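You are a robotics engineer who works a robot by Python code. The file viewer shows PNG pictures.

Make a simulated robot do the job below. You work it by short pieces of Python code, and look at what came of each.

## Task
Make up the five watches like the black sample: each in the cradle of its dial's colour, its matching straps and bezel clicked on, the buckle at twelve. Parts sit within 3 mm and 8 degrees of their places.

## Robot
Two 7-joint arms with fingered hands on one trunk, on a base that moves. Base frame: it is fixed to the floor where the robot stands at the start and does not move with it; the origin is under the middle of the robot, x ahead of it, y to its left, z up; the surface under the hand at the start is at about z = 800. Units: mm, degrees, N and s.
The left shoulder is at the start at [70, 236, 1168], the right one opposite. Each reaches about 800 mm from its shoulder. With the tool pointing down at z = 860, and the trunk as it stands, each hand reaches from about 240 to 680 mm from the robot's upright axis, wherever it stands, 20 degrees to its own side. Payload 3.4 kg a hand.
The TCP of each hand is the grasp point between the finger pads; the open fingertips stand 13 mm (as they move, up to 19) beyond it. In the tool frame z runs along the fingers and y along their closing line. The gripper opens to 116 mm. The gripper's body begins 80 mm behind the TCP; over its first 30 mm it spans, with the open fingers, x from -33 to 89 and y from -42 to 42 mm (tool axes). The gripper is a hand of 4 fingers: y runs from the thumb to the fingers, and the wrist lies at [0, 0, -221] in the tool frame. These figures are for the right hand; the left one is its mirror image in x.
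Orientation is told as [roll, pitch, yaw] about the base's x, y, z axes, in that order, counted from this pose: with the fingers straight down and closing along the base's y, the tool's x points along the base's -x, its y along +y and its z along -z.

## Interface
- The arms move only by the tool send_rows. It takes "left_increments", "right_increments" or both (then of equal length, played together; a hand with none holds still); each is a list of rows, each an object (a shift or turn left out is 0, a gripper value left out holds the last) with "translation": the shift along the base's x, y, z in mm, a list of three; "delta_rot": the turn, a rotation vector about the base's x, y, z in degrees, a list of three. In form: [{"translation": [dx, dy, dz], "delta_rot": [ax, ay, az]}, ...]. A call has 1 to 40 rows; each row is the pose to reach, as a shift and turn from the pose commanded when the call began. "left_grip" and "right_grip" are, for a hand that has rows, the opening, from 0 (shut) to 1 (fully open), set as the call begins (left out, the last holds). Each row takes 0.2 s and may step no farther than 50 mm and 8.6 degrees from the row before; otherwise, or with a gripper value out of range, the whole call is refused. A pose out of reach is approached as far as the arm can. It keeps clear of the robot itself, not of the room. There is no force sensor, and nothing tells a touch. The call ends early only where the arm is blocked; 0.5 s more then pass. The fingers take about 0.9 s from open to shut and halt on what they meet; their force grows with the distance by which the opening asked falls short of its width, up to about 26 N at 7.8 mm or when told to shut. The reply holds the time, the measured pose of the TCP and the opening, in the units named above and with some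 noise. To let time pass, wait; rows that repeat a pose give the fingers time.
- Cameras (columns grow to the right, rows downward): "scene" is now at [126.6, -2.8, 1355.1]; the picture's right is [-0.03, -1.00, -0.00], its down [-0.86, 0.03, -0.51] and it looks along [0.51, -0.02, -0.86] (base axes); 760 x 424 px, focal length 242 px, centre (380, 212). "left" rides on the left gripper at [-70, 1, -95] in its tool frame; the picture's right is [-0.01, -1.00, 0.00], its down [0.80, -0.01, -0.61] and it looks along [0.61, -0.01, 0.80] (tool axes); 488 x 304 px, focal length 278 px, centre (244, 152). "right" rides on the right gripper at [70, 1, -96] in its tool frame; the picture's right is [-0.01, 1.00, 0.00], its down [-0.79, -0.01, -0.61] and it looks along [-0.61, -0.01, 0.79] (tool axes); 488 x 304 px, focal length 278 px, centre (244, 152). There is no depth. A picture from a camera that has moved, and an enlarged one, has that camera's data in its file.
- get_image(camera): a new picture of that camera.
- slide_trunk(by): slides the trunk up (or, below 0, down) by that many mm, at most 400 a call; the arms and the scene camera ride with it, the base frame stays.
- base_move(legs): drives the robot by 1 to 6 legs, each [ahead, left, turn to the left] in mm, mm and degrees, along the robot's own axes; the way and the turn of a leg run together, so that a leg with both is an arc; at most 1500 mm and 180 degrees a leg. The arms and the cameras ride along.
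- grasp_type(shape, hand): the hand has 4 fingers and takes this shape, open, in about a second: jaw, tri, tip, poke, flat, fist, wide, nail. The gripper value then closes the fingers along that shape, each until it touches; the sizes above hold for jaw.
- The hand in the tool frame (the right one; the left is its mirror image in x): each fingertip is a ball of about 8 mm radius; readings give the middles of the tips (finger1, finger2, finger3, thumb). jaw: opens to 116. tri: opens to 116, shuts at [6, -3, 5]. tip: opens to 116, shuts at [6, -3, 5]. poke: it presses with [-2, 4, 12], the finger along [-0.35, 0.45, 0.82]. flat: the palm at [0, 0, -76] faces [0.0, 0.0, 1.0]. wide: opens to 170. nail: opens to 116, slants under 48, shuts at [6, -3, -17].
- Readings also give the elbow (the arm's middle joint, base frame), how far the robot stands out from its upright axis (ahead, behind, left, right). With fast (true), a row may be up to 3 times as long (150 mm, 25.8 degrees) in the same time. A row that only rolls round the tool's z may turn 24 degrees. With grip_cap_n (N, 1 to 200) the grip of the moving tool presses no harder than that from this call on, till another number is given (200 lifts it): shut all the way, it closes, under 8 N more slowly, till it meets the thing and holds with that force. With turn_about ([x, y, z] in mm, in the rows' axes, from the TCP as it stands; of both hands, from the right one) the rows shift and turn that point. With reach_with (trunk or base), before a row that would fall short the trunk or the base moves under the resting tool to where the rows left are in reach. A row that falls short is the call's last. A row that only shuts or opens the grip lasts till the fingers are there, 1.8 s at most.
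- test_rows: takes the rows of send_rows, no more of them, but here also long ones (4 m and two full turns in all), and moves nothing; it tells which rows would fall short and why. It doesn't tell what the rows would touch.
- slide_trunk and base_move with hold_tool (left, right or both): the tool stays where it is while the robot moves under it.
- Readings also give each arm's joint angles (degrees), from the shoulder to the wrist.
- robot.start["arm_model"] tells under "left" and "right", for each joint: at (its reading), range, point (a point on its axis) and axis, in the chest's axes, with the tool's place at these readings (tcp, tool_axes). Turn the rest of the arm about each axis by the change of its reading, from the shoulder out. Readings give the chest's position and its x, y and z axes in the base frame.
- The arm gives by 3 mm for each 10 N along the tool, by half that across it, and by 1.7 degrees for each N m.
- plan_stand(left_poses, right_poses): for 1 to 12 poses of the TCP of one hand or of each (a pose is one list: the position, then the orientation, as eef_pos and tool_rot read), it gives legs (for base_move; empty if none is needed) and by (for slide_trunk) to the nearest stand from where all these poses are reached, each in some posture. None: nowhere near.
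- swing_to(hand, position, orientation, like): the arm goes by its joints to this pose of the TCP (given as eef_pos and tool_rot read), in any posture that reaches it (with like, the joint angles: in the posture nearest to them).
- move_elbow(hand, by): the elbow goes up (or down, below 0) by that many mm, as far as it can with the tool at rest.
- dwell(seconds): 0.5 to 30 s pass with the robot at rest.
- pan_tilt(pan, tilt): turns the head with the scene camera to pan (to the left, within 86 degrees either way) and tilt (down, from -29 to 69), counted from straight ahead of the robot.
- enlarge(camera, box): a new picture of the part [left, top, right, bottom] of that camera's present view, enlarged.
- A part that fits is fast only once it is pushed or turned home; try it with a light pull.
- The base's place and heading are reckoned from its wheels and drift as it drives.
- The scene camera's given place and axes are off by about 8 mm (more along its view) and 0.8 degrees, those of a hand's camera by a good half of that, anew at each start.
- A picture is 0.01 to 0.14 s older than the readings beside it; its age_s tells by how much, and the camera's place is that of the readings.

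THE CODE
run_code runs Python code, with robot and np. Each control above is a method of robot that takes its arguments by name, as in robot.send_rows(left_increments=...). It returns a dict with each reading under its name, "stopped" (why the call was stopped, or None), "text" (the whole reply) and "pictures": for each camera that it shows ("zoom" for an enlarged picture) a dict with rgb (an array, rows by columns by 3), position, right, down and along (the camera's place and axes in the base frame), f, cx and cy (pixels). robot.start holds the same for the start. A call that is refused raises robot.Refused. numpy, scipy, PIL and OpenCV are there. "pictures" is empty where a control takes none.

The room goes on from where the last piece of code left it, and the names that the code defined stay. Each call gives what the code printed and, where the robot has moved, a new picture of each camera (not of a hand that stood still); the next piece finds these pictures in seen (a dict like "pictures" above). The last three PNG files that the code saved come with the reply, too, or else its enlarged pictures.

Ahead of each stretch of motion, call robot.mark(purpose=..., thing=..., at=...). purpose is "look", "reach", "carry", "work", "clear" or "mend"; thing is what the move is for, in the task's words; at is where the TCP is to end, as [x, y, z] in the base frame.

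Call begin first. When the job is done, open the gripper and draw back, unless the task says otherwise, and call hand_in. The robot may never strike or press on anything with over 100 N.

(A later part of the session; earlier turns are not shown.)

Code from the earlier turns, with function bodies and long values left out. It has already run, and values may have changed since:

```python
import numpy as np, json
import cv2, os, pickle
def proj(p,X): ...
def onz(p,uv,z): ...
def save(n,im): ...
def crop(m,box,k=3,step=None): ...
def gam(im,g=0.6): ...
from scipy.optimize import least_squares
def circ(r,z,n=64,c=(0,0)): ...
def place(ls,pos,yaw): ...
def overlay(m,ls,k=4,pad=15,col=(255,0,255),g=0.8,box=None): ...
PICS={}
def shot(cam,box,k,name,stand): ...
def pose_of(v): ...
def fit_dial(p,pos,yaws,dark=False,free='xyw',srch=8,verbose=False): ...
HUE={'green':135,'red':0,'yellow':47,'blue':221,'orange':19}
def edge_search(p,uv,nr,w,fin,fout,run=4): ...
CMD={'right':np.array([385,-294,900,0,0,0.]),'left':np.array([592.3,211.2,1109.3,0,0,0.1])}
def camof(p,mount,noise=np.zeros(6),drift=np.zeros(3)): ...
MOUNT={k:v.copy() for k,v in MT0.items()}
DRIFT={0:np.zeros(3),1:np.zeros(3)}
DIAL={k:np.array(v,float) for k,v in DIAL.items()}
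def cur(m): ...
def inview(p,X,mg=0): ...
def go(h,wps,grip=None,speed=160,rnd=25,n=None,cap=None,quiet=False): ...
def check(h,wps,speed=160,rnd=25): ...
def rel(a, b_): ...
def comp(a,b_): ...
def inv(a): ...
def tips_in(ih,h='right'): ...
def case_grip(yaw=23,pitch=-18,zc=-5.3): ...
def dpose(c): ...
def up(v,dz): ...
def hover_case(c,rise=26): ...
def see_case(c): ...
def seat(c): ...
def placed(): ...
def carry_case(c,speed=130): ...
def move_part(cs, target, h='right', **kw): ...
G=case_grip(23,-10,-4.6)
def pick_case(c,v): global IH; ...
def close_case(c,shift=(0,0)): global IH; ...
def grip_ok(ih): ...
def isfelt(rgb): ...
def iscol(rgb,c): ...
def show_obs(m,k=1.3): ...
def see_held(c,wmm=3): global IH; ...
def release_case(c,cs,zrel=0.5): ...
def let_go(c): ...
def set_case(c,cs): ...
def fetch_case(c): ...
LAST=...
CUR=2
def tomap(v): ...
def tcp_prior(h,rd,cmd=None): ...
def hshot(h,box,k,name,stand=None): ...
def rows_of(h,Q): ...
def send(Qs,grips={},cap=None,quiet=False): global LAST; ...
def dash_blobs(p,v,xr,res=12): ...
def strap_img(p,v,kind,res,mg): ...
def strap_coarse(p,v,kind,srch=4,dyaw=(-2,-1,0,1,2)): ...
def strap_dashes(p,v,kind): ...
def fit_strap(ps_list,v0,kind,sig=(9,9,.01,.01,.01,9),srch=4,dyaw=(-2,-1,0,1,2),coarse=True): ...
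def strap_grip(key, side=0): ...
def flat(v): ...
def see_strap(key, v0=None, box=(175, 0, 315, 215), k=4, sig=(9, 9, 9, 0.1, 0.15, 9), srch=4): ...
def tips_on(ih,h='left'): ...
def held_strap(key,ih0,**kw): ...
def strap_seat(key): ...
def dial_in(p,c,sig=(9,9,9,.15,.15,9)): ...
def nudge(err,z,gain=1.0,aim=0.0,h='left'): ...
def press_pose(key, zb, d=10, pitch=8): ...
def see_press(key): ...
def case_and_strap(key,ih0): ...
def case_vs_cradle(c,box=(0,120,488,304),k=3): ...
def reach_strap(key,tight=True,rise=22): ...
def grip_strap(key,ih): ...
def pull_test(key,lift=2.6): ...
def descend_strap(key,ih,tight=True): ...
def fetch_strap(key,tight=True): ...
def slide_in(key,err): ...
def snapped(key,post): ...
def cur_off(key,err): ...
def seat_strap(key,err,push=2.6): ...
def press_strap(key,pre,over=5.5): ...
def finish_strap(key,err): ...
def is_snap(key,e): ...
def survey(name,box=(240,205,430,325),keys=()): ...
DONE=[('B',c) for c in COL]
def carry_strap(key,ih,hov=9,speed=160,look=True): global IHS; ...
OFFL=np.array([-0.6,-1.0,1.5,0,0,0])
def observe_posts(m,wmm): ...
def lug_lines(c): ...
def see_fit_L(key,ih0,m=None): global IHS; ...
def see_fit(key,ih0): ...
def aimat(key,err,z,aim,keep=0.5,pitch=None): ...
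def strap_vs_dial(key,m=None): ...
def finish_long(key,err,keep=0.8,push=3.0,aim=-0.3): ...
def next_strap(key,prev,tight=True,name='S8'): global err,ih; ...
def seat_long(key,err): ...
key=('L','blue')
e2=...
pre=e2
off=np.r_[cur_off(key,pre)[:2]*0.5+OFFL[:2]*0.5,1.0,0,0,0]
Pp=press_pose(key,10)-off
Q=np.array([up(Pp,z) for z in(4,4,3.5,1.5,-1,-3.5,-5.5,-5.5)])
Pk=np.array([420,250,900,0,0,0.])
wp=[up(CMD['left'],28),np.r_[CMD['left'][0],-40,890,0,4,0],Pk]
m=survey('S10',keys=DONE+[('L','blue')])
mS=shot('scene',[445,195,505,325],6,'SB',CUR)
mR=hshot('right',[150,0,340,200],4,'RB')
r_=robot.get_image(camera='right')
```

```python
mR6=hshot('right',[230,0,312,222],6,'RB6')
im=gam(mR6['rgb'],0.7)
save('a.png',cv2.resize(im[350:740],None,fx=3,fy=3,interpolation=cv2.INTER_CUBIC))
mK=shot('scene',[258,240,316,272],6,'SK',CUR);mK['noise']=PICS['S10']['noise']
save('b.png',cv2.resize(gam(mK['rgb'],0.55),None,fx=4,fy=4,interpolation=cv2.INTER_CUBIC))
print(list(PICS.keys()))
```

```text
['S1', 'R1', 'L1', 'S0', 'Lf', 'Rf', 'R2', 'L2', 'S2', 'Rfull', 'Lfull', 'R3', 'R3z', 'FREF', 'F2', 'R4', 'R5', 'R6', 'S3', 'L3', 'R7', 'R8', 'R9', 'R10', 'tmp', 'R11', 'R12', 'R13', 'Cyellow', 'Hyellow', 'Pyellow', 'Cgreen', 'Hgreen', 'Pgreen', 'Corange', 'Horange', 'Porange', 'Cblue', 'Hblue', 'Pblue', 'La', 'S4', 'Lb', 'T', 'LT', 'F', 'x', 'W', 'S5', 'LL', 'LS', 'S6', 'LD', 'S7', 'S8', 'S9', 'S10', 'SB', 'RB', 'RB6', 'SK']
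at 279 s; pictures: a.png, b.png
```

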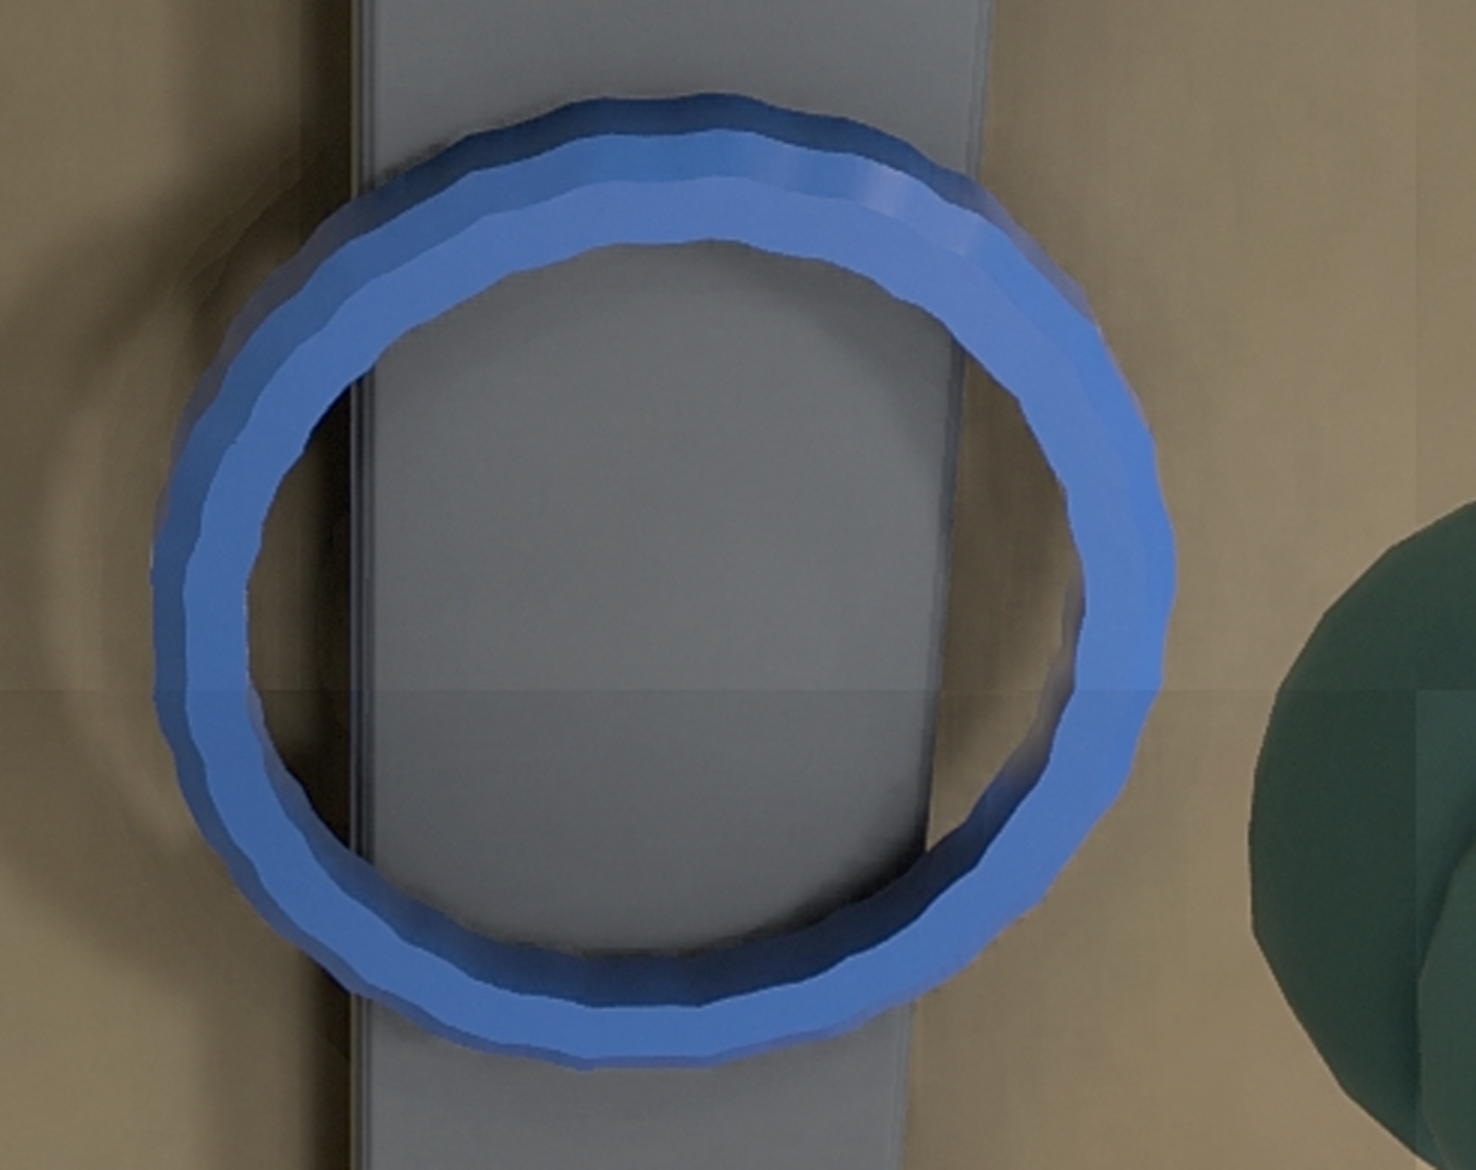

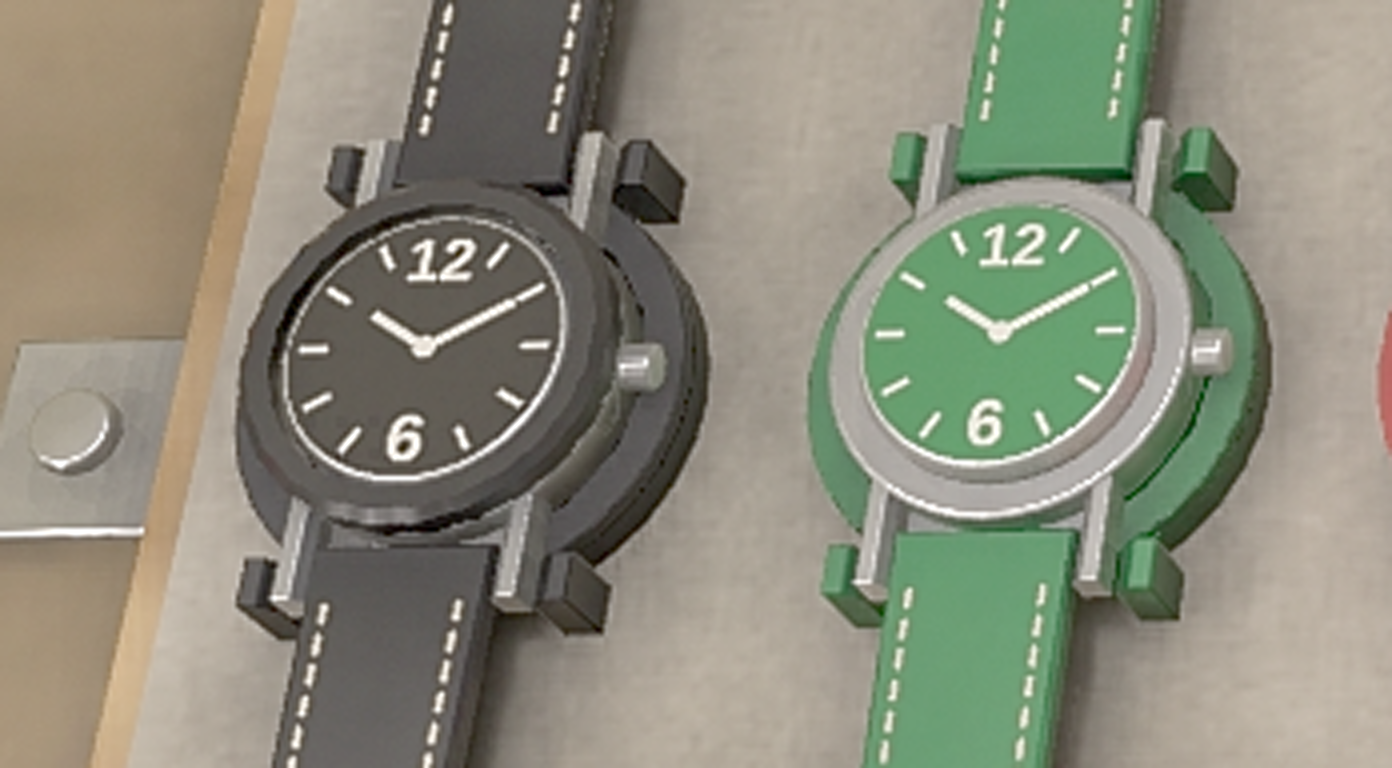

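```python
RD=np.array([16.6,20.5,19.2,2.8,4.4])  # ri, ro, rt, h1, H ; pose origin at the middle of the underside
def ring_pts(rd,kind,t):
    r_=np.array([rd[1],rd[1],rd[2],rd[0],rd[0]])[kind];z=np.array([0,rd[3],rd[4],0,rd[4]])[kind]
    return np.stack([r_*np.cos(t),r_*np.sin(t),z],-1)
def ring_sil(p,v,rd,n=132):
    a,R_=pose_of(v);t=np.arange(n)*2*np.pi/n
    U=[proj(p,ring_pts(rd,np.full(n,k_),t)@R_.T+a) for k_ in range(5)]
    hull=cv2.convexHull(np.vstack(U[:3]).astype(np.float32));out=[]
    for k_ in range(5):
        tg=np.roll(U[k_],-1,0)-np.roll(U[k_],1,0);nr=np.stack([tg[:,1],-tg[:,0]],1);nr/=np.linalg.norm(nr,axis=1)[:,None]
        if (nr*(U[k_]-U[k_].mean(0))).sum()<0: nr=-nr
        for i in range(n):
            q=(float(U[k_][i,0]),float(U[k_][i,1]))
            if k_<3: ok=cv2.pointPolygonTest(hull,q,True)<0.05
            else: ok=cv2.pointPolygonTest(U[7-k_].astype(np.float32),q,True)>0
            if ok: out.append((k_,t[i],U[k_][i],nr[i]*(1 if k_<3 else -1)))
    return out
def hsv(x): return cv2.cvtColor((x/255.).astype(np.float32),cv2.COLOR_RGB2HSV)
def isring(x,c):
    h=hsv(x);dh=abs((h[...,0]-HUE[c]+180)%360-180)
    return (dh<{'green':22,'red':14,'yellow':10,'blue':20,'orange':12}[c])&(h[...,1]>{'green':.33,'red':.45,'yellow':.55,'blue':.35,'orange':.62}[c])&(h[...,2]>0.05)
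def isfing(x):
    h=hsv(x);return (h[...,0]>150)&(h[...,0]<200)&(h[...,1]>0.15)
def ring_obs(p,v,c,wmm,rd=None):
    rd=RD if rd is None else rd
    Sl=ring_sil(p,v,rd);Hh,Ww=p['rgb'].shape[:2];Sl=[x for x in Sl if 9<x[2][0]<Ww-9 and 9<x[2][1]<Hh-9]
    if not Sl: return np.zeros(0,int),np.zeros(0),np.zeros((0,2)),np.zeros((0,2))
    uv=np.array([x[2] for x in Sl]);nr=np.array([x[3] for x in Sl]);px=p['f']/np.linalg.norm(v[:3]-p['position'])
    t=edge_search(p,uv,nr,max(2,wmm*px),lambda x:isring(x,c),lambda x:~isring(x,c)&~isfing(x),3);ok=~np.isnan(t)
    return np.array([x[0] for x in Sl])[ok],np.array([x[1] for x in Sl])[ok],(uv+t[:,None]*nr)[ok],nr[ok]
def ring_res(p,v,ob,rd=None):
    rd=RD if rd is None else rd
    a,R_=pose_of(v);px=p['f']/np.linalg.norm(v[:3]-p['position'])
    return ((ob[2]-proj(p,ring_pts(rd,ob[0],ob[1])@R_.T+a))*ob[3]).sum(1)/px
def ring_blob(p,c,z,near=None):
    mk=isring(p['rgb'].astype(np.float32),c).astype(np.uint8);mk=cv2.morphologyEx(mk,cv2.MORPH_OPEN,np.ones((3,3)))
    ys,xs=np.nonzero(mk);W=np.array([onz(p,u,z) for u in np.stack([xs,ys],1)[::7]])
    if near is not None: W=W[np.hypot(*(W[:,:2]-near[:2]).T)<32]
    if len(W)<20: return None
    so=least_squares(lambda q:np.hypot(*(W[:,:2]-q).T)-18.5,W[:,:2].mean(0),loss='cauchy',f_scale=2);return so.x
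BEZ={}
for c,x in zip(['green','yellow','blue','red','orange'],[355,410,466,522,578]):
    a=ring_blob(cur(mS),c,812,np.array([x,-385]));b_=ring_blob(cur(mR),c,812,np.array([x,-385]))
    print(c,a,b_);BEZ[c]=np.r_[a,809,0,0,0]
for n,m in PICS.items():
    if m.get('stand') in (1,2) and (m['cam']=='scene' or 'tcp' in m):
        try:
            p=cur(m);vis=[c for c in BEZ if inview(p,BEZ[c][:3],5)]
            if vis: print(n,m['cam'],m['stand'],round(p['f']),p['position'].round(),vis,'noise' in m)
        except Exception as ex: print(n,ex)
```

```text
green [ 353.32767547 -382.68446238] None
yellow [ 409.31625907 -382.53032006] [ 408.00877804 -383.90855447]
blue [ 465.034347   -382.70108871] [ 463.69259014 -384.27290523]
red [ 520.87449595 -382.58637189] [ 519.26186479 -384.44973111]
orange [ 576.74051201 -382.90662171] [ 574.63067164 -384.51028329]
S1 scene 1 1452 [ 189.   16. 1360.] ['green', 'yellow', 'blue', 'red', 'orange'] True
R1 right 1 1114 [ 389. -246. 1167.] ['blue', 'red', 'orange'] True
R2 right 1 835 [ 312. -293.  994.] ['green', 'yellow', 'blue', 'red', 'orange'] True
S2 scene 1 1452 [ 189.   16. 1436.] ['green', 'yellow', 'blue', 'red', 'orange'] True
Rfull right 1 835 [ 312. -293.  994.] ['yellow', 'blue', 'red', 'orange'] False
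R3 right 1 835 [ 256. -262.  948.] ['green', 'yellow', 'blue', 'red'] True
FREF right 1 1670 [ 257. -262.  947.] ['green'] False
R4 right 1 835 [ 256. -263.  908.] ['yellow'] True
R5 right 1 1114 [ 258. -263.  908.] ['yellow'] True
S4 scene 2 1452 [ 234. -127. 1441.] ['green', 'yellow', 'blue', 'red', 'orange'] True
SB scene 2 1452 [ 234. -128. 1440.] ['green', 'yellow', 'blue', 'red', 'orange'] True
RB right 1 1114 [ 375. -400.  994.] ['yellow', 'blue', 'red', 'orange'] False
RB6 right 1 1670 [ 375. -400.  994.] ['yellow', 'blue', 'red', 'orange'] False
at 279 s; pictures: none, as the robot has not moved
```

```python
BC=['green','yellow','blue','red','orange']
views=['S2','SB','R1','R2','R3','RB6'];NZ=np.zeros(6);ZBZ=809.
def camv(n,nz):
    m=PICS[n];return camof(m,MOUNT[m['cam']],nz if n=='RB6' else m['noise'],DRIFT[m['stand']])
def bez_obs(w):
    O={}
    for n in views:
        p=camv(n,NZ)
        for c in BC:
            if inview(p,BEZ[c][:3],-20):
                ob=ring_obs(p,BEZ[c],c,w)
                if len(ob[0])>25: O[n,c]=ob
    return O
def bez_fit(O,shape):
    global RD,NZ
    def un(z): return z[:10].reshape(5,2),z[10],(z[11:16] if shape else RD),z[16:22]
    def f(z):
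        xy,zb,rd,nz=un(z);Ps={n:camv(n,nz) for n in views}
        out=[nz/np.array([1,1,1,.12,.12,.15]),(z[11:16]-RD)/2]
        for (n,c),ob in O.items(): out.append(ring_res(Ps[n],np.r_[xy[BC.index(c)],zb,0,0,0],ob,rd)/(0.15 if n=='RB6' else 0.4))
        return np.concatenate(out)
    so=least_squares(f,np.r_[np.ravel([BEZ[c][:2] for c in BC]),BEZ['red'][2],RD,NZ],loss='cauchy',f_scale=2)
    xy,zb,RD,NZ=un(so.x)
    for i,c in enumerate(BC): BEZ[c]=np.r_[xy[i],zb,0,0,0]
    print(xy.round(2).tolist(),round(zb,2),RD.round(2),NZ.round(2))
for w,sh in((3,False),(2,False),(1.2,True),(0.8,True)):
    O=bez_obs(w);bez_fit(O,sh)
for (n,c),ob in O.items():
    e=ring_res(camv(n,NZ),BEZ[c],ob);print(n,c,len(e),np.bincount(ob[0],minlength=5),e.mean().round(2),e.std().round(2))
def ring_lines(v,rd=None):
    rd=RD if rd is None else rd
    a,R_=pose_of(v);t=np.linspace(0,2*np.pi,97);return [ring_pts(rd,np.full(97,k_),t)@R_.T+a for k_ in range(5)]
save('a.png',overlay(camv('RB6',NZ),ring_lines(BEZ['blue']),3,g=0.7))
save('b.png',overlay(camv('SB',NZ),sum([ring_lines(BEZ[c]) for c in ('green','yellow')],[]),4,g=0.7))
save('c.png',overlay(camv('R3',NZ),sum([ring_lines(BEZ[c]) for c in ('green','yellow')],[]),3,g=0.7))
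```

```text
[[353.43, -383.19], [409.39, -383.16], [465.39, -383.27], [521.46, -383.37], [577.36, -383.44]] 809.03 [16.6 20.5 19.2  2.8  4.4] [ 1.    1.02  1.66 -0.15  0.37  0.09]
[[353.43, -383.19], [409.4, -383.15], [465.4, -383.26], [521.45, -383.36], [577.32, -383.43]] 809.05 [16.6 20.5 19.2  2.8  4.4] [1.11 0.7  1.4  0.08 0.36 0.07]
[[353.45, -383.16], [409.43, -383.1], [465.38, -383.19], [521.33, -383.3], [577.22, -383.4]] 808.87 [16.77 20.23 18.5   2.99  5.12] [ 1.15  0.96  0.15 -0.01  0.04  0.05]
[[353.46, -383.16], [409.44, -383.1], [465.38, -383.2], [521.33, -383.31], [577.22, -383.4]] 808.86 [16.78 20.23 18.49  2.98  5.14] [ 1.14  0.94  0.17 -0.01  0.04  0.05]
S2 green 259 [66 70  0 63 60] -0.21 0.42
S2 yellow 161 [50 33  0 28 50] 0.0 0.33
S2 red 197 [42 45 18 53 39] -0.06 0.35
S2 orange 261 [67 50 24 61 59] -0.05 0.39
SB green 262 [65 71  0 65 61] -0.47 0.5
SB yellow 257 [65 70  0 64 58] -0.09 0.32
SB blue 198 [66 37  0 35 60] -0.09 0.36
SB red 202 [66 38  0 38 60] -0.02 0.42
SB orange 257 [66 70  0 61 60] -0.04 0.39
R1 blue 238 [41 70  0 68 59] 0.0 0.27
R1 red 260 [63 72  0 66 59] -0.02 0.28
R1 orange 256 [64 71  0 62 59] -0.02 0.36
R2 green 170 [30 61  0 45 34] -0.16 0.38
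R2 yellow 236 [59 45 15 62 55] 0.06 0.25
R2 blue 239 [63 32 27 61 56] -0.04 0.35
R2 red 254 [64 32 43 60 55] -0.06 0.33
R2 orange 252 [65 26 49 59 53] -0.02 0.26
R3 yellow 227 [50 19 47 59 52] -0.04 0.29
R3 blue 240 [61 22 51 55 51] -0.04 0.3
R3 red 162 [63 20  0 30 49] -0.07 0.46
RB6 yellow 113 [ 0 69  0 42  2] -0.03 0.22
RB6 blue 244 [57 76  0 56 55] 0.0 0.28
RB6 red 243 [56 53 23 55 56] 0.03 0.21
RB6 orange 238 [61 36 39 48 54] 0.02 0.21
at 279 s; pictures: a.png, b.png, c.png
```

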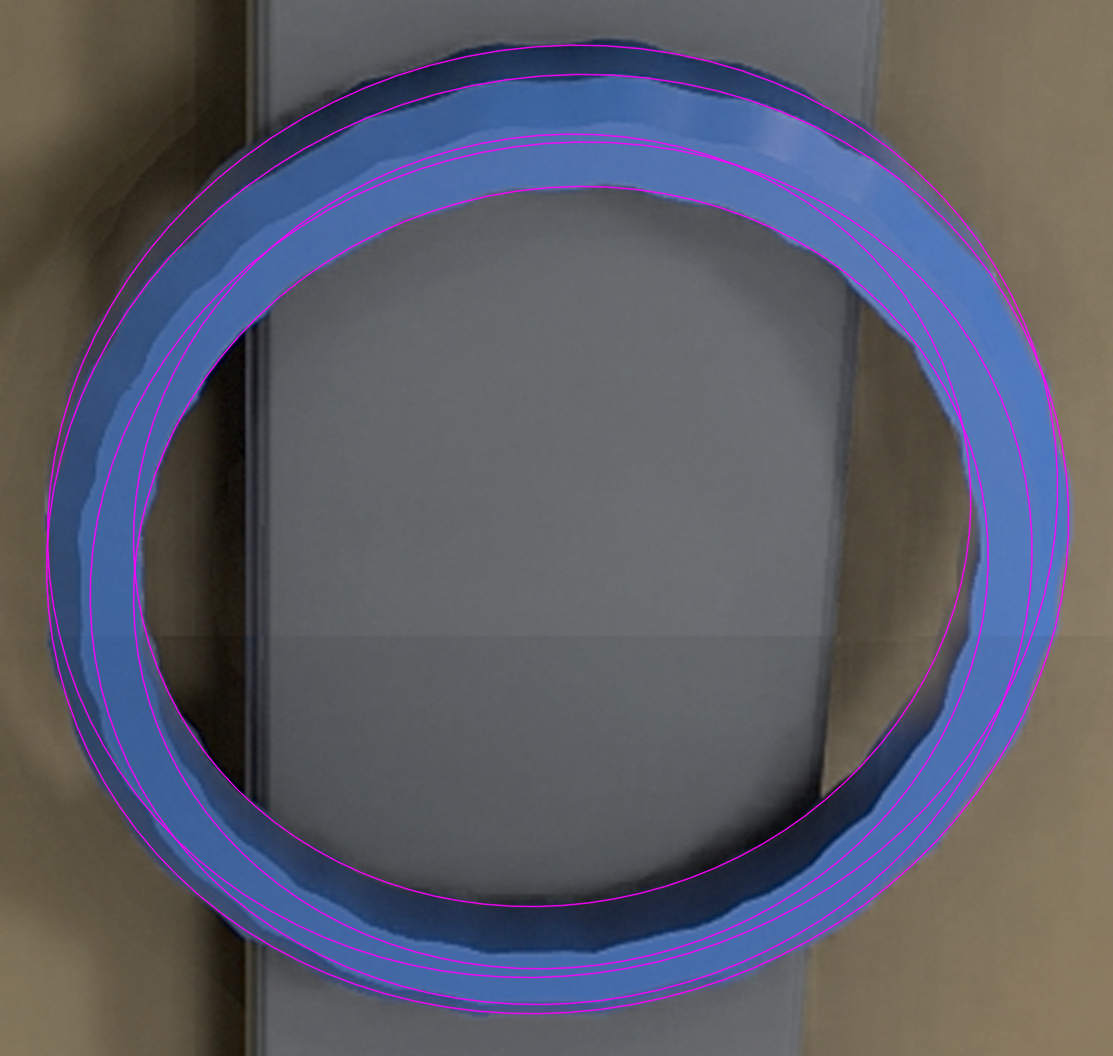

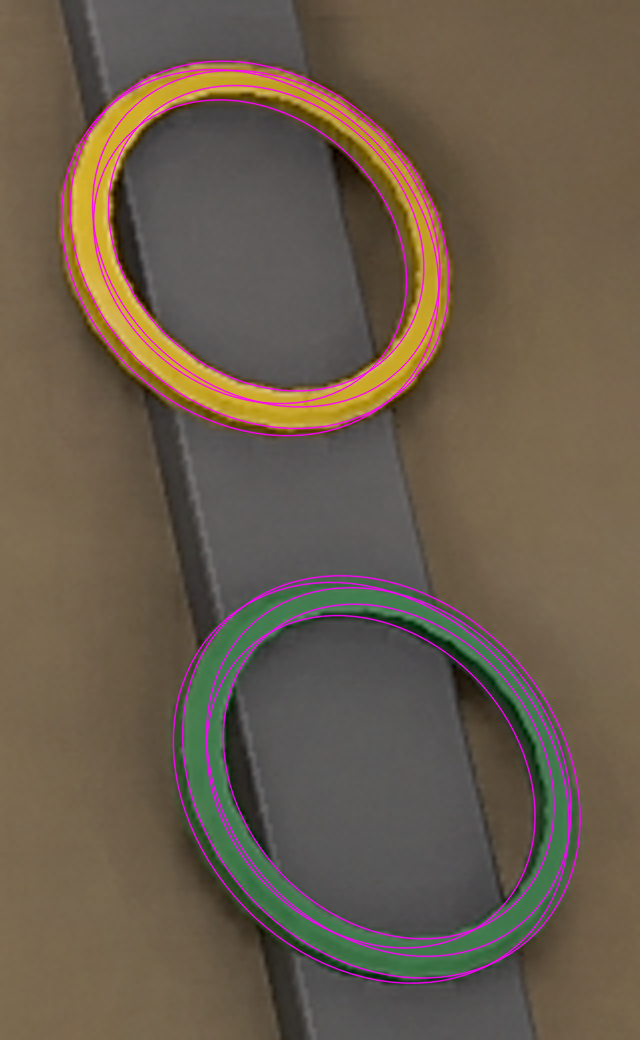

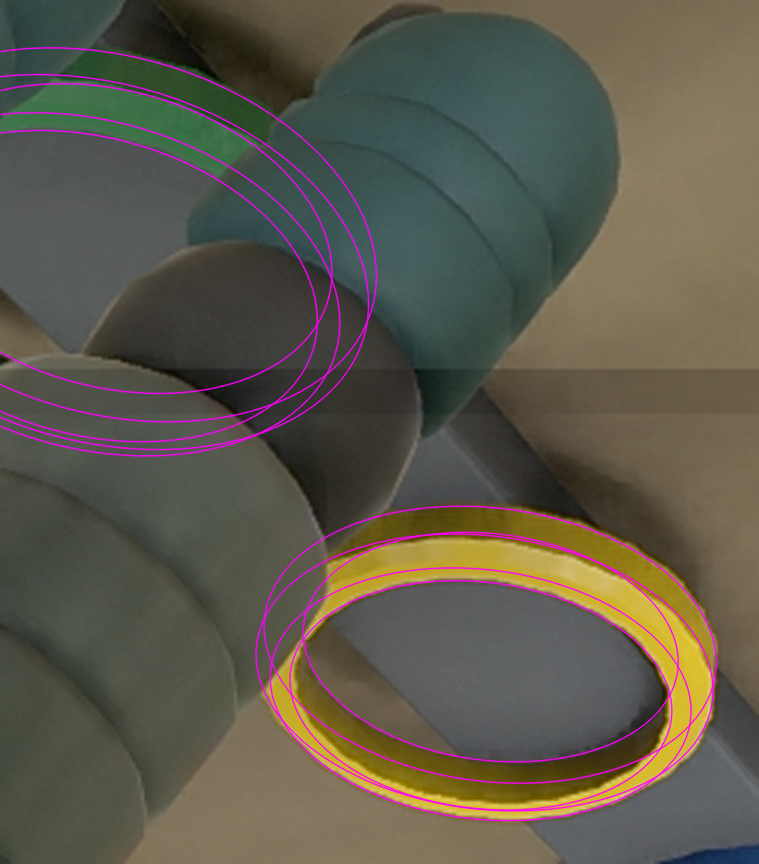

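```python
from scipy.ndimage import gaussian_filter1d
def ring_vis(p,v,rd,n=132):
    a,R_=pose_of(v);t=np.arange(n)*2*np.pi/n;cam=R_.T@(p['position']-a);e=np.stack([np.cos(t),np.sin(t),0*t],1)
    Wp=[ring_pts(rd,np.full(n,k_),t) for k_ in range(5)];U=[proj(p,w@R_.T+a) for w in Wp]
    px=p['f']/np.linalg.norm(cam)
    nb=e*(rd[4]-rd[3])+np.array([0,0,rd[1]-rd[2]]);nb/=np.linalg.norm(nb,axis=1)[:,None]
    def fc(nv,w): d=cam-w;return (nv*d).sum(1)/np.linalg.norm(d,axis=1)
    vis=[fc(e,Wp[0])>0.02,fc(nb,Wp[1])>0.02,np.ones(n,bool),fc(-e,Wp[3])>0.05,np.ones(n,bool)]
    out=[]
    for k_ in range(5):
        tg=np.roll(U[k_],-1,0)-np.roll(U[k_],1,0);nr=np.stack([tg[:,1],-tg[:,0]],1);nr/=np.linalg.norm(nr,axis=1)[:,None]
        if (nr*(U[k_]-U[k_].mean(0))).sum()<0: nr=-nr
        oth=np.vstack([U[j][vis[j]] for j in range(5) if j!=k_])
        for i in np.nonzero(vis[k_])[0]:
            d=oth-U[k_][i];near=abs(d@np.array([nr[i,1],-nr[i,0]]))<0.55*px
            gap=abs(d[near]@nr[i]).min()/px if near.any() else 9
            out.append((k_,t[i],U[k_][i],nr[i],gap))
    return out,px
def ring_edges(p,v,c,wmm,rd=None,kinds=(0,1,2,3,4),thr=5):
    rd=RD if rd is None else rd
    Sl,px=ring_vis(p,v,rd);Hh,Ww=p['rgb'].shape[:2]
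    Sl=[x for x in Sl if x[0] in kinds and x[4]>1.3*wmm and 10<x[2][0]<Ww-10 and 10<x[2][1]<Hh-10]
    if not Sl: return np.zeros(0,int),np.zeros(0),np.zeros((0,2)),np.zeros((0,2))
    uv=np.array([x[2] for x in Sl]);nr=np.array([x[3] for x in Sl]);w=max(1.5,wmm*px);t=np.arange(-w-4,w+4.01,0.25);tg=np.stack([nr[:,1],-nr[:,0]],1)
    pr=0
    for o in(-1,0,1):
        q=(uv[:,None,:]+o*tg[:,None,:]+t[None,:,None]*nr[:,None,:]).astype(np.float32)-0.5
        pr=pr+cv2.remap(p['rgb'].astype(np.float32),q[...,0],q[...,1],cv2.INTER_LINEAR)/3
    g=np.linalg.norm(gaussian_filter1d(pr,3,axis=1,order=1),axis=2)*4;g[:,abs(t)>w]=0
    j=g.argmax(1);ii=np.arange(len(j));ok=(g[ii,j]>thr)&(abs(t[j])<w-0.3)
    a=pr[ii,np.clip(j-10,0,len(t)-1)][None];b_=pr[ii,np.clip(j+10,0,len(t)-1)][None];kd=np.array([x[0] for x in Sl])
    ins=np.where((kd<=2)[None,:,None],a,b_);h=hsv(ins)[0]
    ok&=(abs((h[:,0]-HUE[c]+180)%360-180)<20)&(h[:,1]>0.25)&~isfing(a)[0]&~isfing(b_)[0]
    return kd[ok],np.array([x[1] for x in Sl])[ok],(uv+t[j][:,None]*nr)[ok],nr[ok]
RD=np.array([16.45,20.23,18.9,3.0,4.6]);
for c in BC: BEZ[c][2]=809.1
views=['S2','SB','R1','R2','R3','RB6']
for w in(0.6,0.5,0.45):
    O={}
    for n in views:
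        p=camv(n,NZ)
        for c in BC:
            if inview(p,BEZ[c][:3],-20):
                ob=ring_edges(p,BEZ[c],c,w if n in('RB6','R3') else 0.9)
                if len(ob[0])>25: O[n,c]=ob
    bez_fit(O,True)
for (n,c),ob in O.items():
    e=ring_res(camv(n,NZ),BEZ[c],ob);print(n,c,len(e),np.bincount(ob[0],minlength=5),[e[ob[0]==k_].mean().round(2) if (ob[0]==k_).any() else None for k_ in range(5)],e.std().round(2))
def ring_show(p,v,ob,k=2,g=0.7,pad=25):
    Sl,px=ring_vis(p,v,RD);al=np.array([x[2] for x in Sl]);H_,W_=p['rgb'].shape[:2]
    box=[max(0,int(al[:,0].min()-pad)),max(0,int(al[:,1].min()-pad)),min(W_,int(al[:,0].max()+pad)),min(H_,int(al[:,1].max()+pad))]
    im=gam(crop(p,box,k),g).copy()
    for q in al: cv2.circle(im,tuple(np.round((q-box[:2])*k-.5).astype(int)),1,(255,0,255),-1)
    for q in ob[2]: cv2.circle(im,tuple(np.round((q-box[:2])*k-.5).astype(int)),1,(255,255,255),-1)
    return im
save('a.png',ring_show(camv('RB6',NZ),BEZ['blue'],O['RB6','blue'],3))
save('b.png',ring_show(camv('R3',NZ),BEZ['yellow'],O['R3','yellow'],5))
```

```text
[[353.36, -382.91], [409.27, -382.97], [465.22, -383.09], [521.15, -383.2], [577.03, -383.31]] 809.2 [16.47 20.27 18.89  3.36  4.51] [1.15 0.94 0.14 0.13 0.05 0.01]
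[[353.34, -382.88], [409.26, -382.95], [465.19, -383.07], [521.11, -383.18], [577.01, -383.29]] 809.22 [16.47 20.25 18.87  3.33  4.51] [1.11 0.88 0.08 0.19 0.02 0.01]
[[353.34, -382.88], [409.26, -382.95], [465.19, -383.06], [521.11, -383.18], [577.0, -383.29]] 809.23 [16.47 20.25 18.87  3.33  4.51] [1.11 0.88 0.1  0.19 0.02 0.01]
S2 green 310 [ 40  73  36  42 119] [np.float64(0.21), np.float64(-0.11), np.float64(0.03), np.float64(0.42), np.float64(-0.07)] 0.22
S2 yellow 235 [38 57 37 24 79] [np.float64(0.22), np.float64(-0.08), np.float64(-0.07), np.float64(0.38), np.float64(-0.1)] 0.21
S2 red 242 [31 43 28 46 94] [np.float64(0.29), np.float64(-0.01), np.float64(-0.03), np.float64(0.33), np.float64(-0.1)] 0.22
S2 orange 313 [ 47  70  36  41 119] [np.float64(0.23), np.float64(-0.02), np.float64(-0.03), np.float64(0.41), np.float64(-0.11)] 0.22
SB green 269 [  7  67  49  33 113] [np.float64(0.12), np.float64(-0.12), np.float64(0.06), np.float64(0.17), np.float64(-0.06)] 0.2
SB yellow 268 [ 21  65  43  27 112] [np.float64(0.23), np.float64(-0.01), np.float64(0.08), np.float64(0.19), np.float64(-0.11)] 0.17
SB blue 230 [30 52 46 15 87] [np.float64(0.23), np.float64(0.04), np.float64(0.08), np.float64(0.09), np.float64(-0.07)] 0.17
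SB red 241 [36 51 44 21 89] [np.float64(0.23), np.float64(0.03), np.float64(0.07), np.float64(0.1), np.float64(-0.09)] 0.19
SB orange 297 [ 30  59  57  36 115] [np.float64(0.32), np.float64(0.04), np.float64(0.1), np.float64(0.17), np.float64(-0.1)] 0.19
R1 blue 307 [ 23  58  70  42 114] [np.float64(0.13), np.float64(-0.1), np.float64(-0.02), np.float64(0.22), np.float64(-0.08)] 0.17
R1 red 303 [ 33  62  52  40 116] [np.float64(0.09), np.float64(-0.05), np.float64(-0.05), np.float64(0.29), np.float64(-0.1)] 0.16
R1 orange 310 [ 38  60  57  40 115] [np.float64(0.12), np.float64(-0.06), np.float64(-0.05), np.float64(0.3), np.float64(-0.11)] 0.17
R2 green 212 [12 39 34 35 92] [np.float64(0.21), np.float64(-0.01), np.float64(0.11), np.float64(0.32), np.float64(-0.02)] 0.2
R2 yellow 301 [ 41  60  46  49 105] [np.float64(0.14), np.float64(-0.07), np.float64(-0.08), np.float64(0.31), np.float64(-0.07)] 0.2
R2 blue 294 [ 46  62  36  45 105] [np.float64(0.17), np.float64(-0.06), np.float64(-0.07), np.float64(0.27), np.float64(-0.07)] 0.17
R2 red 352 [ 50  65  74  43 120] [np.float64(0.18), np.float64(-0.05), np.float64(-0.02), np.float64(0.26), np.float64(-0.1)] 0.17
R2 orange 379 [ 58  67  89  45 120] [np.float64(0.21), np.float64(-0.04), np.float64(0.01), np.float64(0.16), np.float64(-0.11)] 0.17
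R3 green 33 [ 0 15  0  0 18] [None, np.float64(-0.02), None, None, np.float64(0.01)] 0.08
R3 yellow 338 [ 31  60  75  48 124] [np.float64(0.17), np.float64(-0.01), np.float64(0.01), np.float64(0.08), np.float64(-0.07)] 0.13
R3 blue 375 [ 29  79  92  49 126] [np.float64(0.19), np.float64(-0.02), np.float64(-0.0), np.float64(0.05), np.float64(-0.08)] 0.13
R3 red 240 [33 78 40 21 68] [np.float64(0.2), np.float64(0.01), np.float64(0.03), np.float64(0.1), np.float64(-0.06)] 0.14
RB6 yellow 262 [ 0 71 72 55 64] [None, np.float64(-0.1), np.float64(-0.0), np.float64(0.12), np.float64(-0.03)] 0.13
RB6 blue 375 [ 34 106  74  40 121] [np.float64(0.07), np.float64(-0.08), np.float64(0.01), np.float64(0.1), np.float64(-0.01)] 0.12
RB6 red 385 [ 51  83  83  45 123] [np.float64(0.11), np.float64(-0.07), np.float64(-0.01), np.float64(0.09), np.float64(-0.03)] 0.13
RB6 orange 403 [ 58  81  96  46 122] [np.float64(0.16), np.float64(-0.05), np.float64(-0.01), np.float64(0.07), np.float64(-0.03)] 0.14
at 279 s; pictures: a.png, b.png
```

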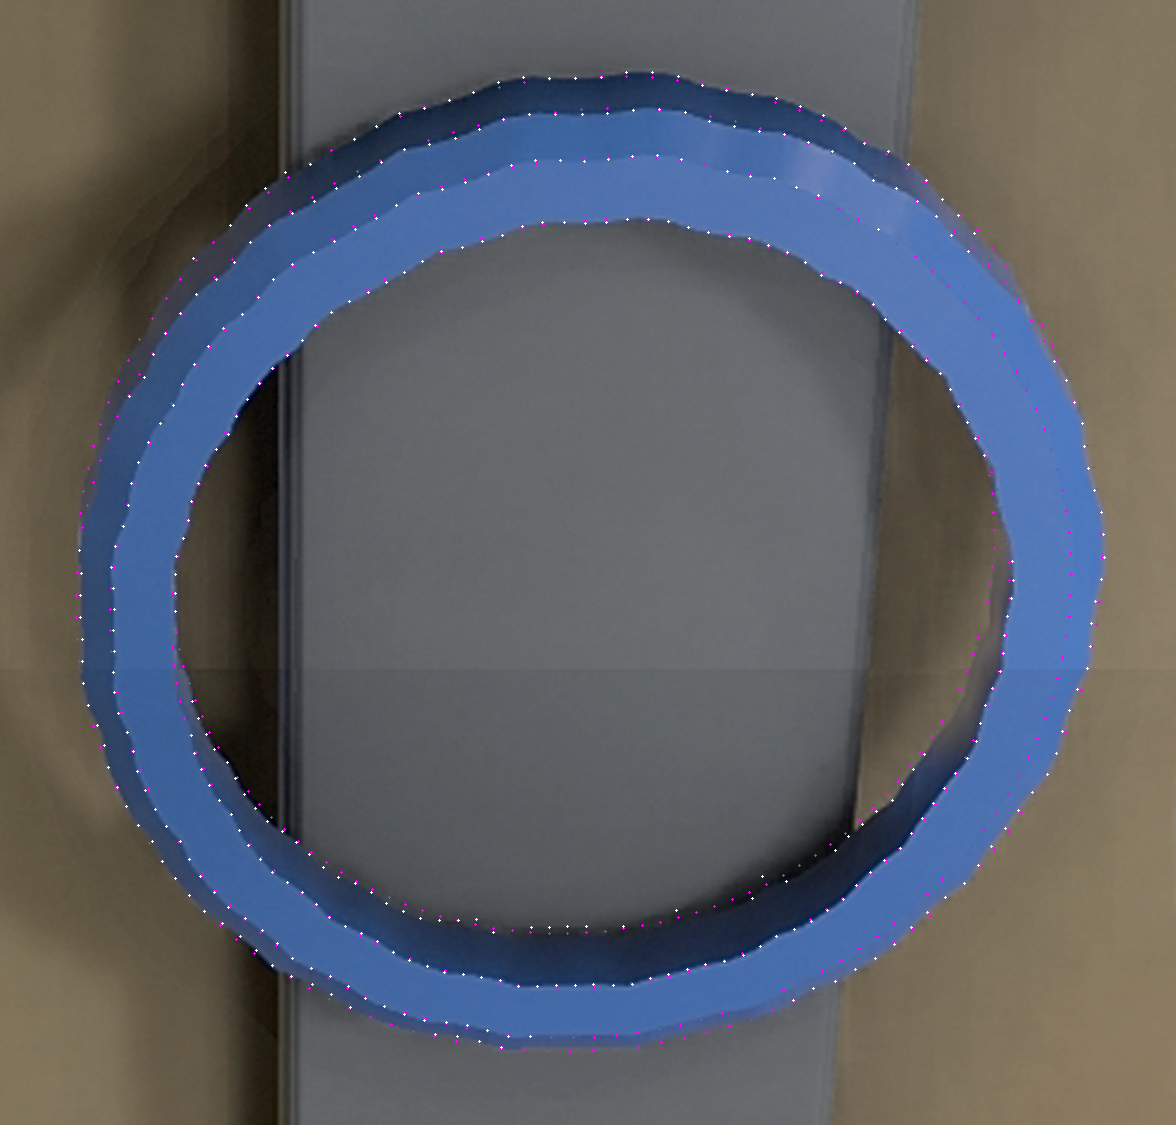

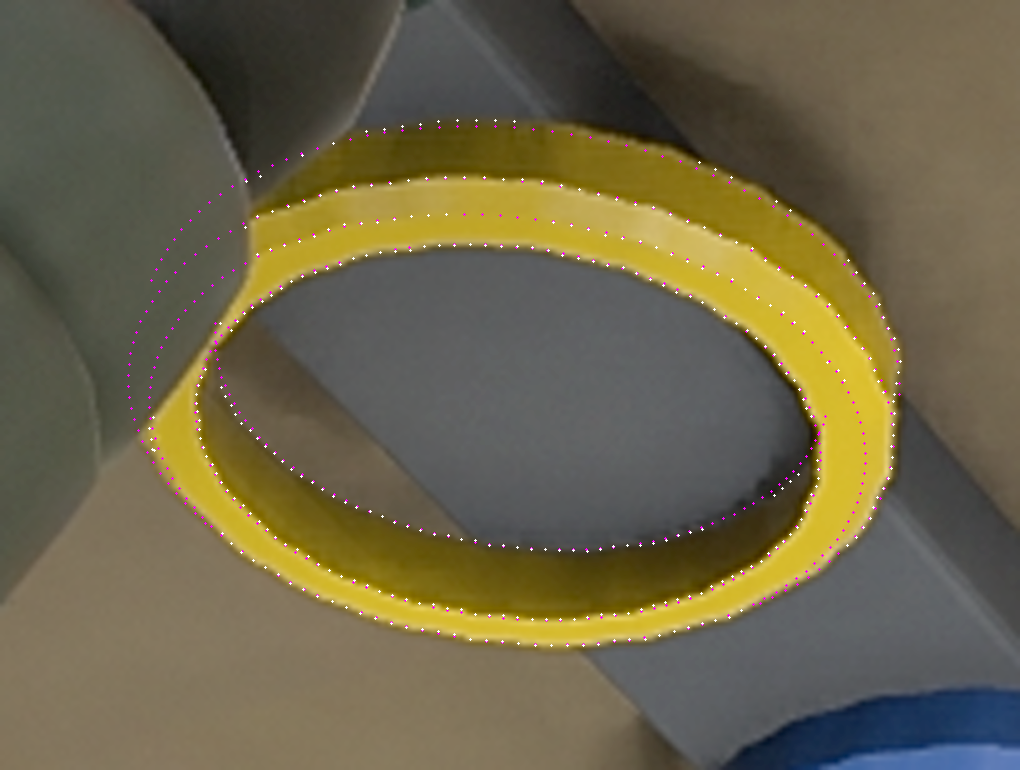

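```python
for n in ['Hblue','Pblue','Cblue','Pgreen','F','LT','W']:
    m=PICS[n];print(n,m['cam'],m['rgb'].shape,'noise' in m, cur(m)['position'].round())
p=cur(PICS['Cblue'])
save('a.png',gam(PICS['Pblue']['rgb'],0.8));save('b.png',gam(PICS['Cblue']['rgb'],0.8))
```

```text
Hblue right (600, 1464, 3) True [ 401. -137.  914.]
Pblue right (600, 1464, 3) True [ 401. -136.  913.]
Cblue right (585, 480, 3) True [ 333. -313.  898.]
Pgreen right (600, 1464, 3) True [398.  51. 911.]
F left (960, 520, 3) False [ 496. -109.  923.]
LT left (600, 920, 3) False [592. 249. 931.]
W left (552, 1464, 3) True [ 596. -110.  923.]
at 279 s; pictures: a.png, b.png
```

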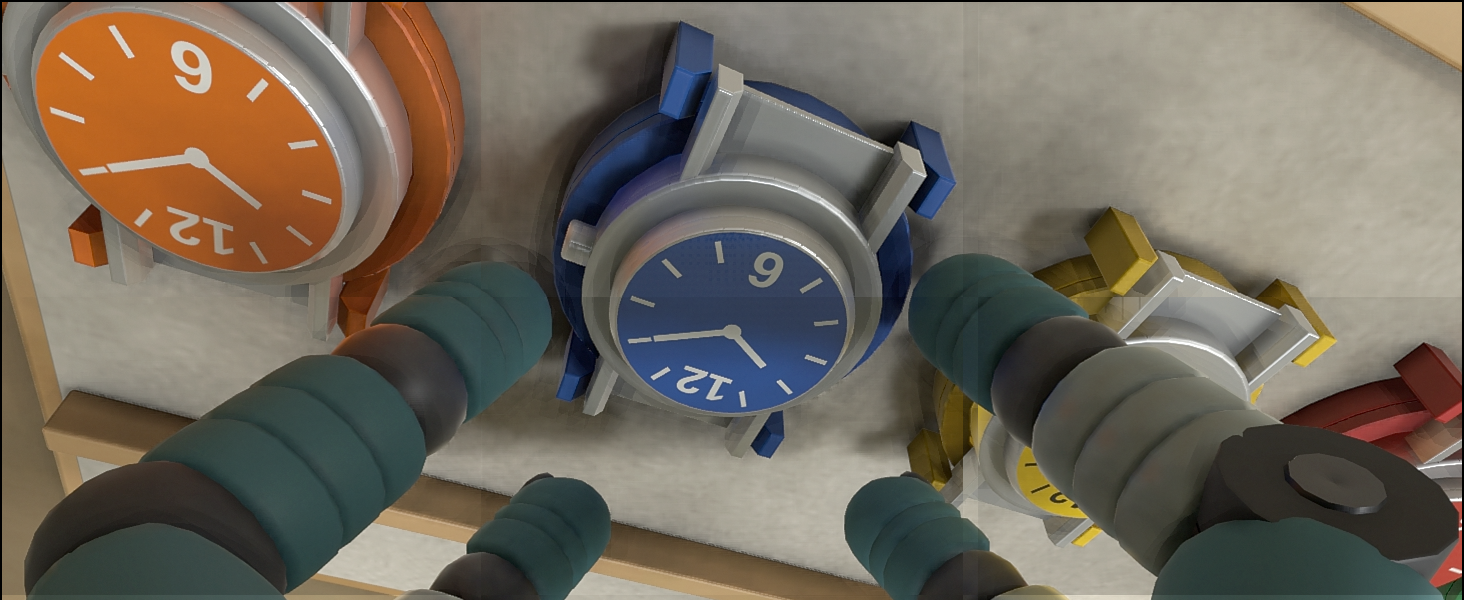

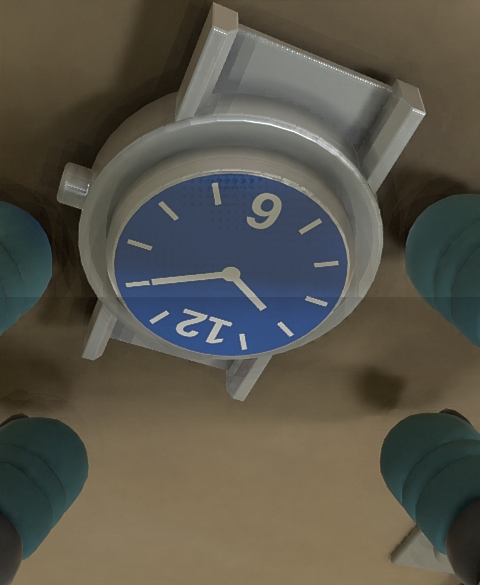

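```python
p=cur(PICS['Pblue']);v_,ob,sc_,e=fit_dial(p,dpose('blue')[:3],[0.5],False,'xyw',4);print(v_)
ls=place([circ(15.0,0),circ(15.4,0),circ(16,-0.6),circ(16,-3.8),circ(20,-4.3),circ(19.5,-3.8)],v_[:3],0)
im=gam(crop(p,[545,140,925,440],4),0.8).copy()
for l in ls:
    for q in proj(p,l): cv2.circle(im,tuple(np.round((q-[545,140])*4-.5).astype(int)),1,(255,0,255),-1)
save('a.png',im)
# sample's bezel
p=cur(PICS['S10']);best=[]
v=np.r_[DIAL['black'][:2],824.3,0,0,0]
save('b.png',ring_show(p,v,(0,0,np.zeros((0,2))),8,0.5,10))
print(G,case_grip())
for c in ['green','red','yellow','blue','orange']:
    Gr=case_grip(23,-10,1.5)
    A=comp(BEZ[c],Gr);B_=comp(np.r_[DIAL[c][:2],824.3,0,0,0],Gr)
    print(c,check('right',[up(A,40),A,up(A,40),up(B_,30),B_],speed=600,rnd=5)[:400])
```

```text
[ 465.49245715 -109.68387437  828.09821403    0.            0.           -0.68568693]
[ 16.42466606   6.97185711   3.62335414   0.         -10.          23.        ] [ 15.21133243   6.45682754   5.32660547   0.         -18.          23.        ]
green right hand would fall short: row 8, 9 (row 8: the arm would meet the robot's body; short by 22.0 mm and 0.0 degrees; the last pose is in reach with the trunk moved by -150.0 mm; with reach_with the robot looks for a place from which the rows are in reach)
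right fingertips at the last pose, as now bent (base frame): [[456.0, 112.0, 826.0], [490.0, 127.0, 833.0], [514.0, 71.0, 832.0], [481.0, 56.0, 
red every row is in reach
right fingertips at the last pose, as now bent (base frame): [[456.0, 48.0, 826.0], [490.0, 63.0, 833.0], [514.0, 7.0, 832.0], [481.0, -8.0, 826.0]]
yellow every row is in reach
right fingertips at the last pose, as now bent (base frame): [[455.0, -16.0, 826.0], [490.0, -1.0, 833.0], [514.0, -57.0, 832.0], [481.0, -73.0, 826.0]]
blue every row is in reach
right fingertips at the last pose, as now bent (base frame): [[455.0, -80.0, 826.0], [490.0, -65.0, 833.0], [514.0, -121.0, 832.0], [481.0, -136.0, 826.0]]
orange every row is in reach
right fingertips at the last pose, as now bent (base frame): [[456.0, -144.0, 826.0], [490.0, -129.0, 833.0], [514.0, -185.0, 832.0], [481.0, -201.0, 826.0]]
at 279 s; pictures: scene, a.png, b.png
```

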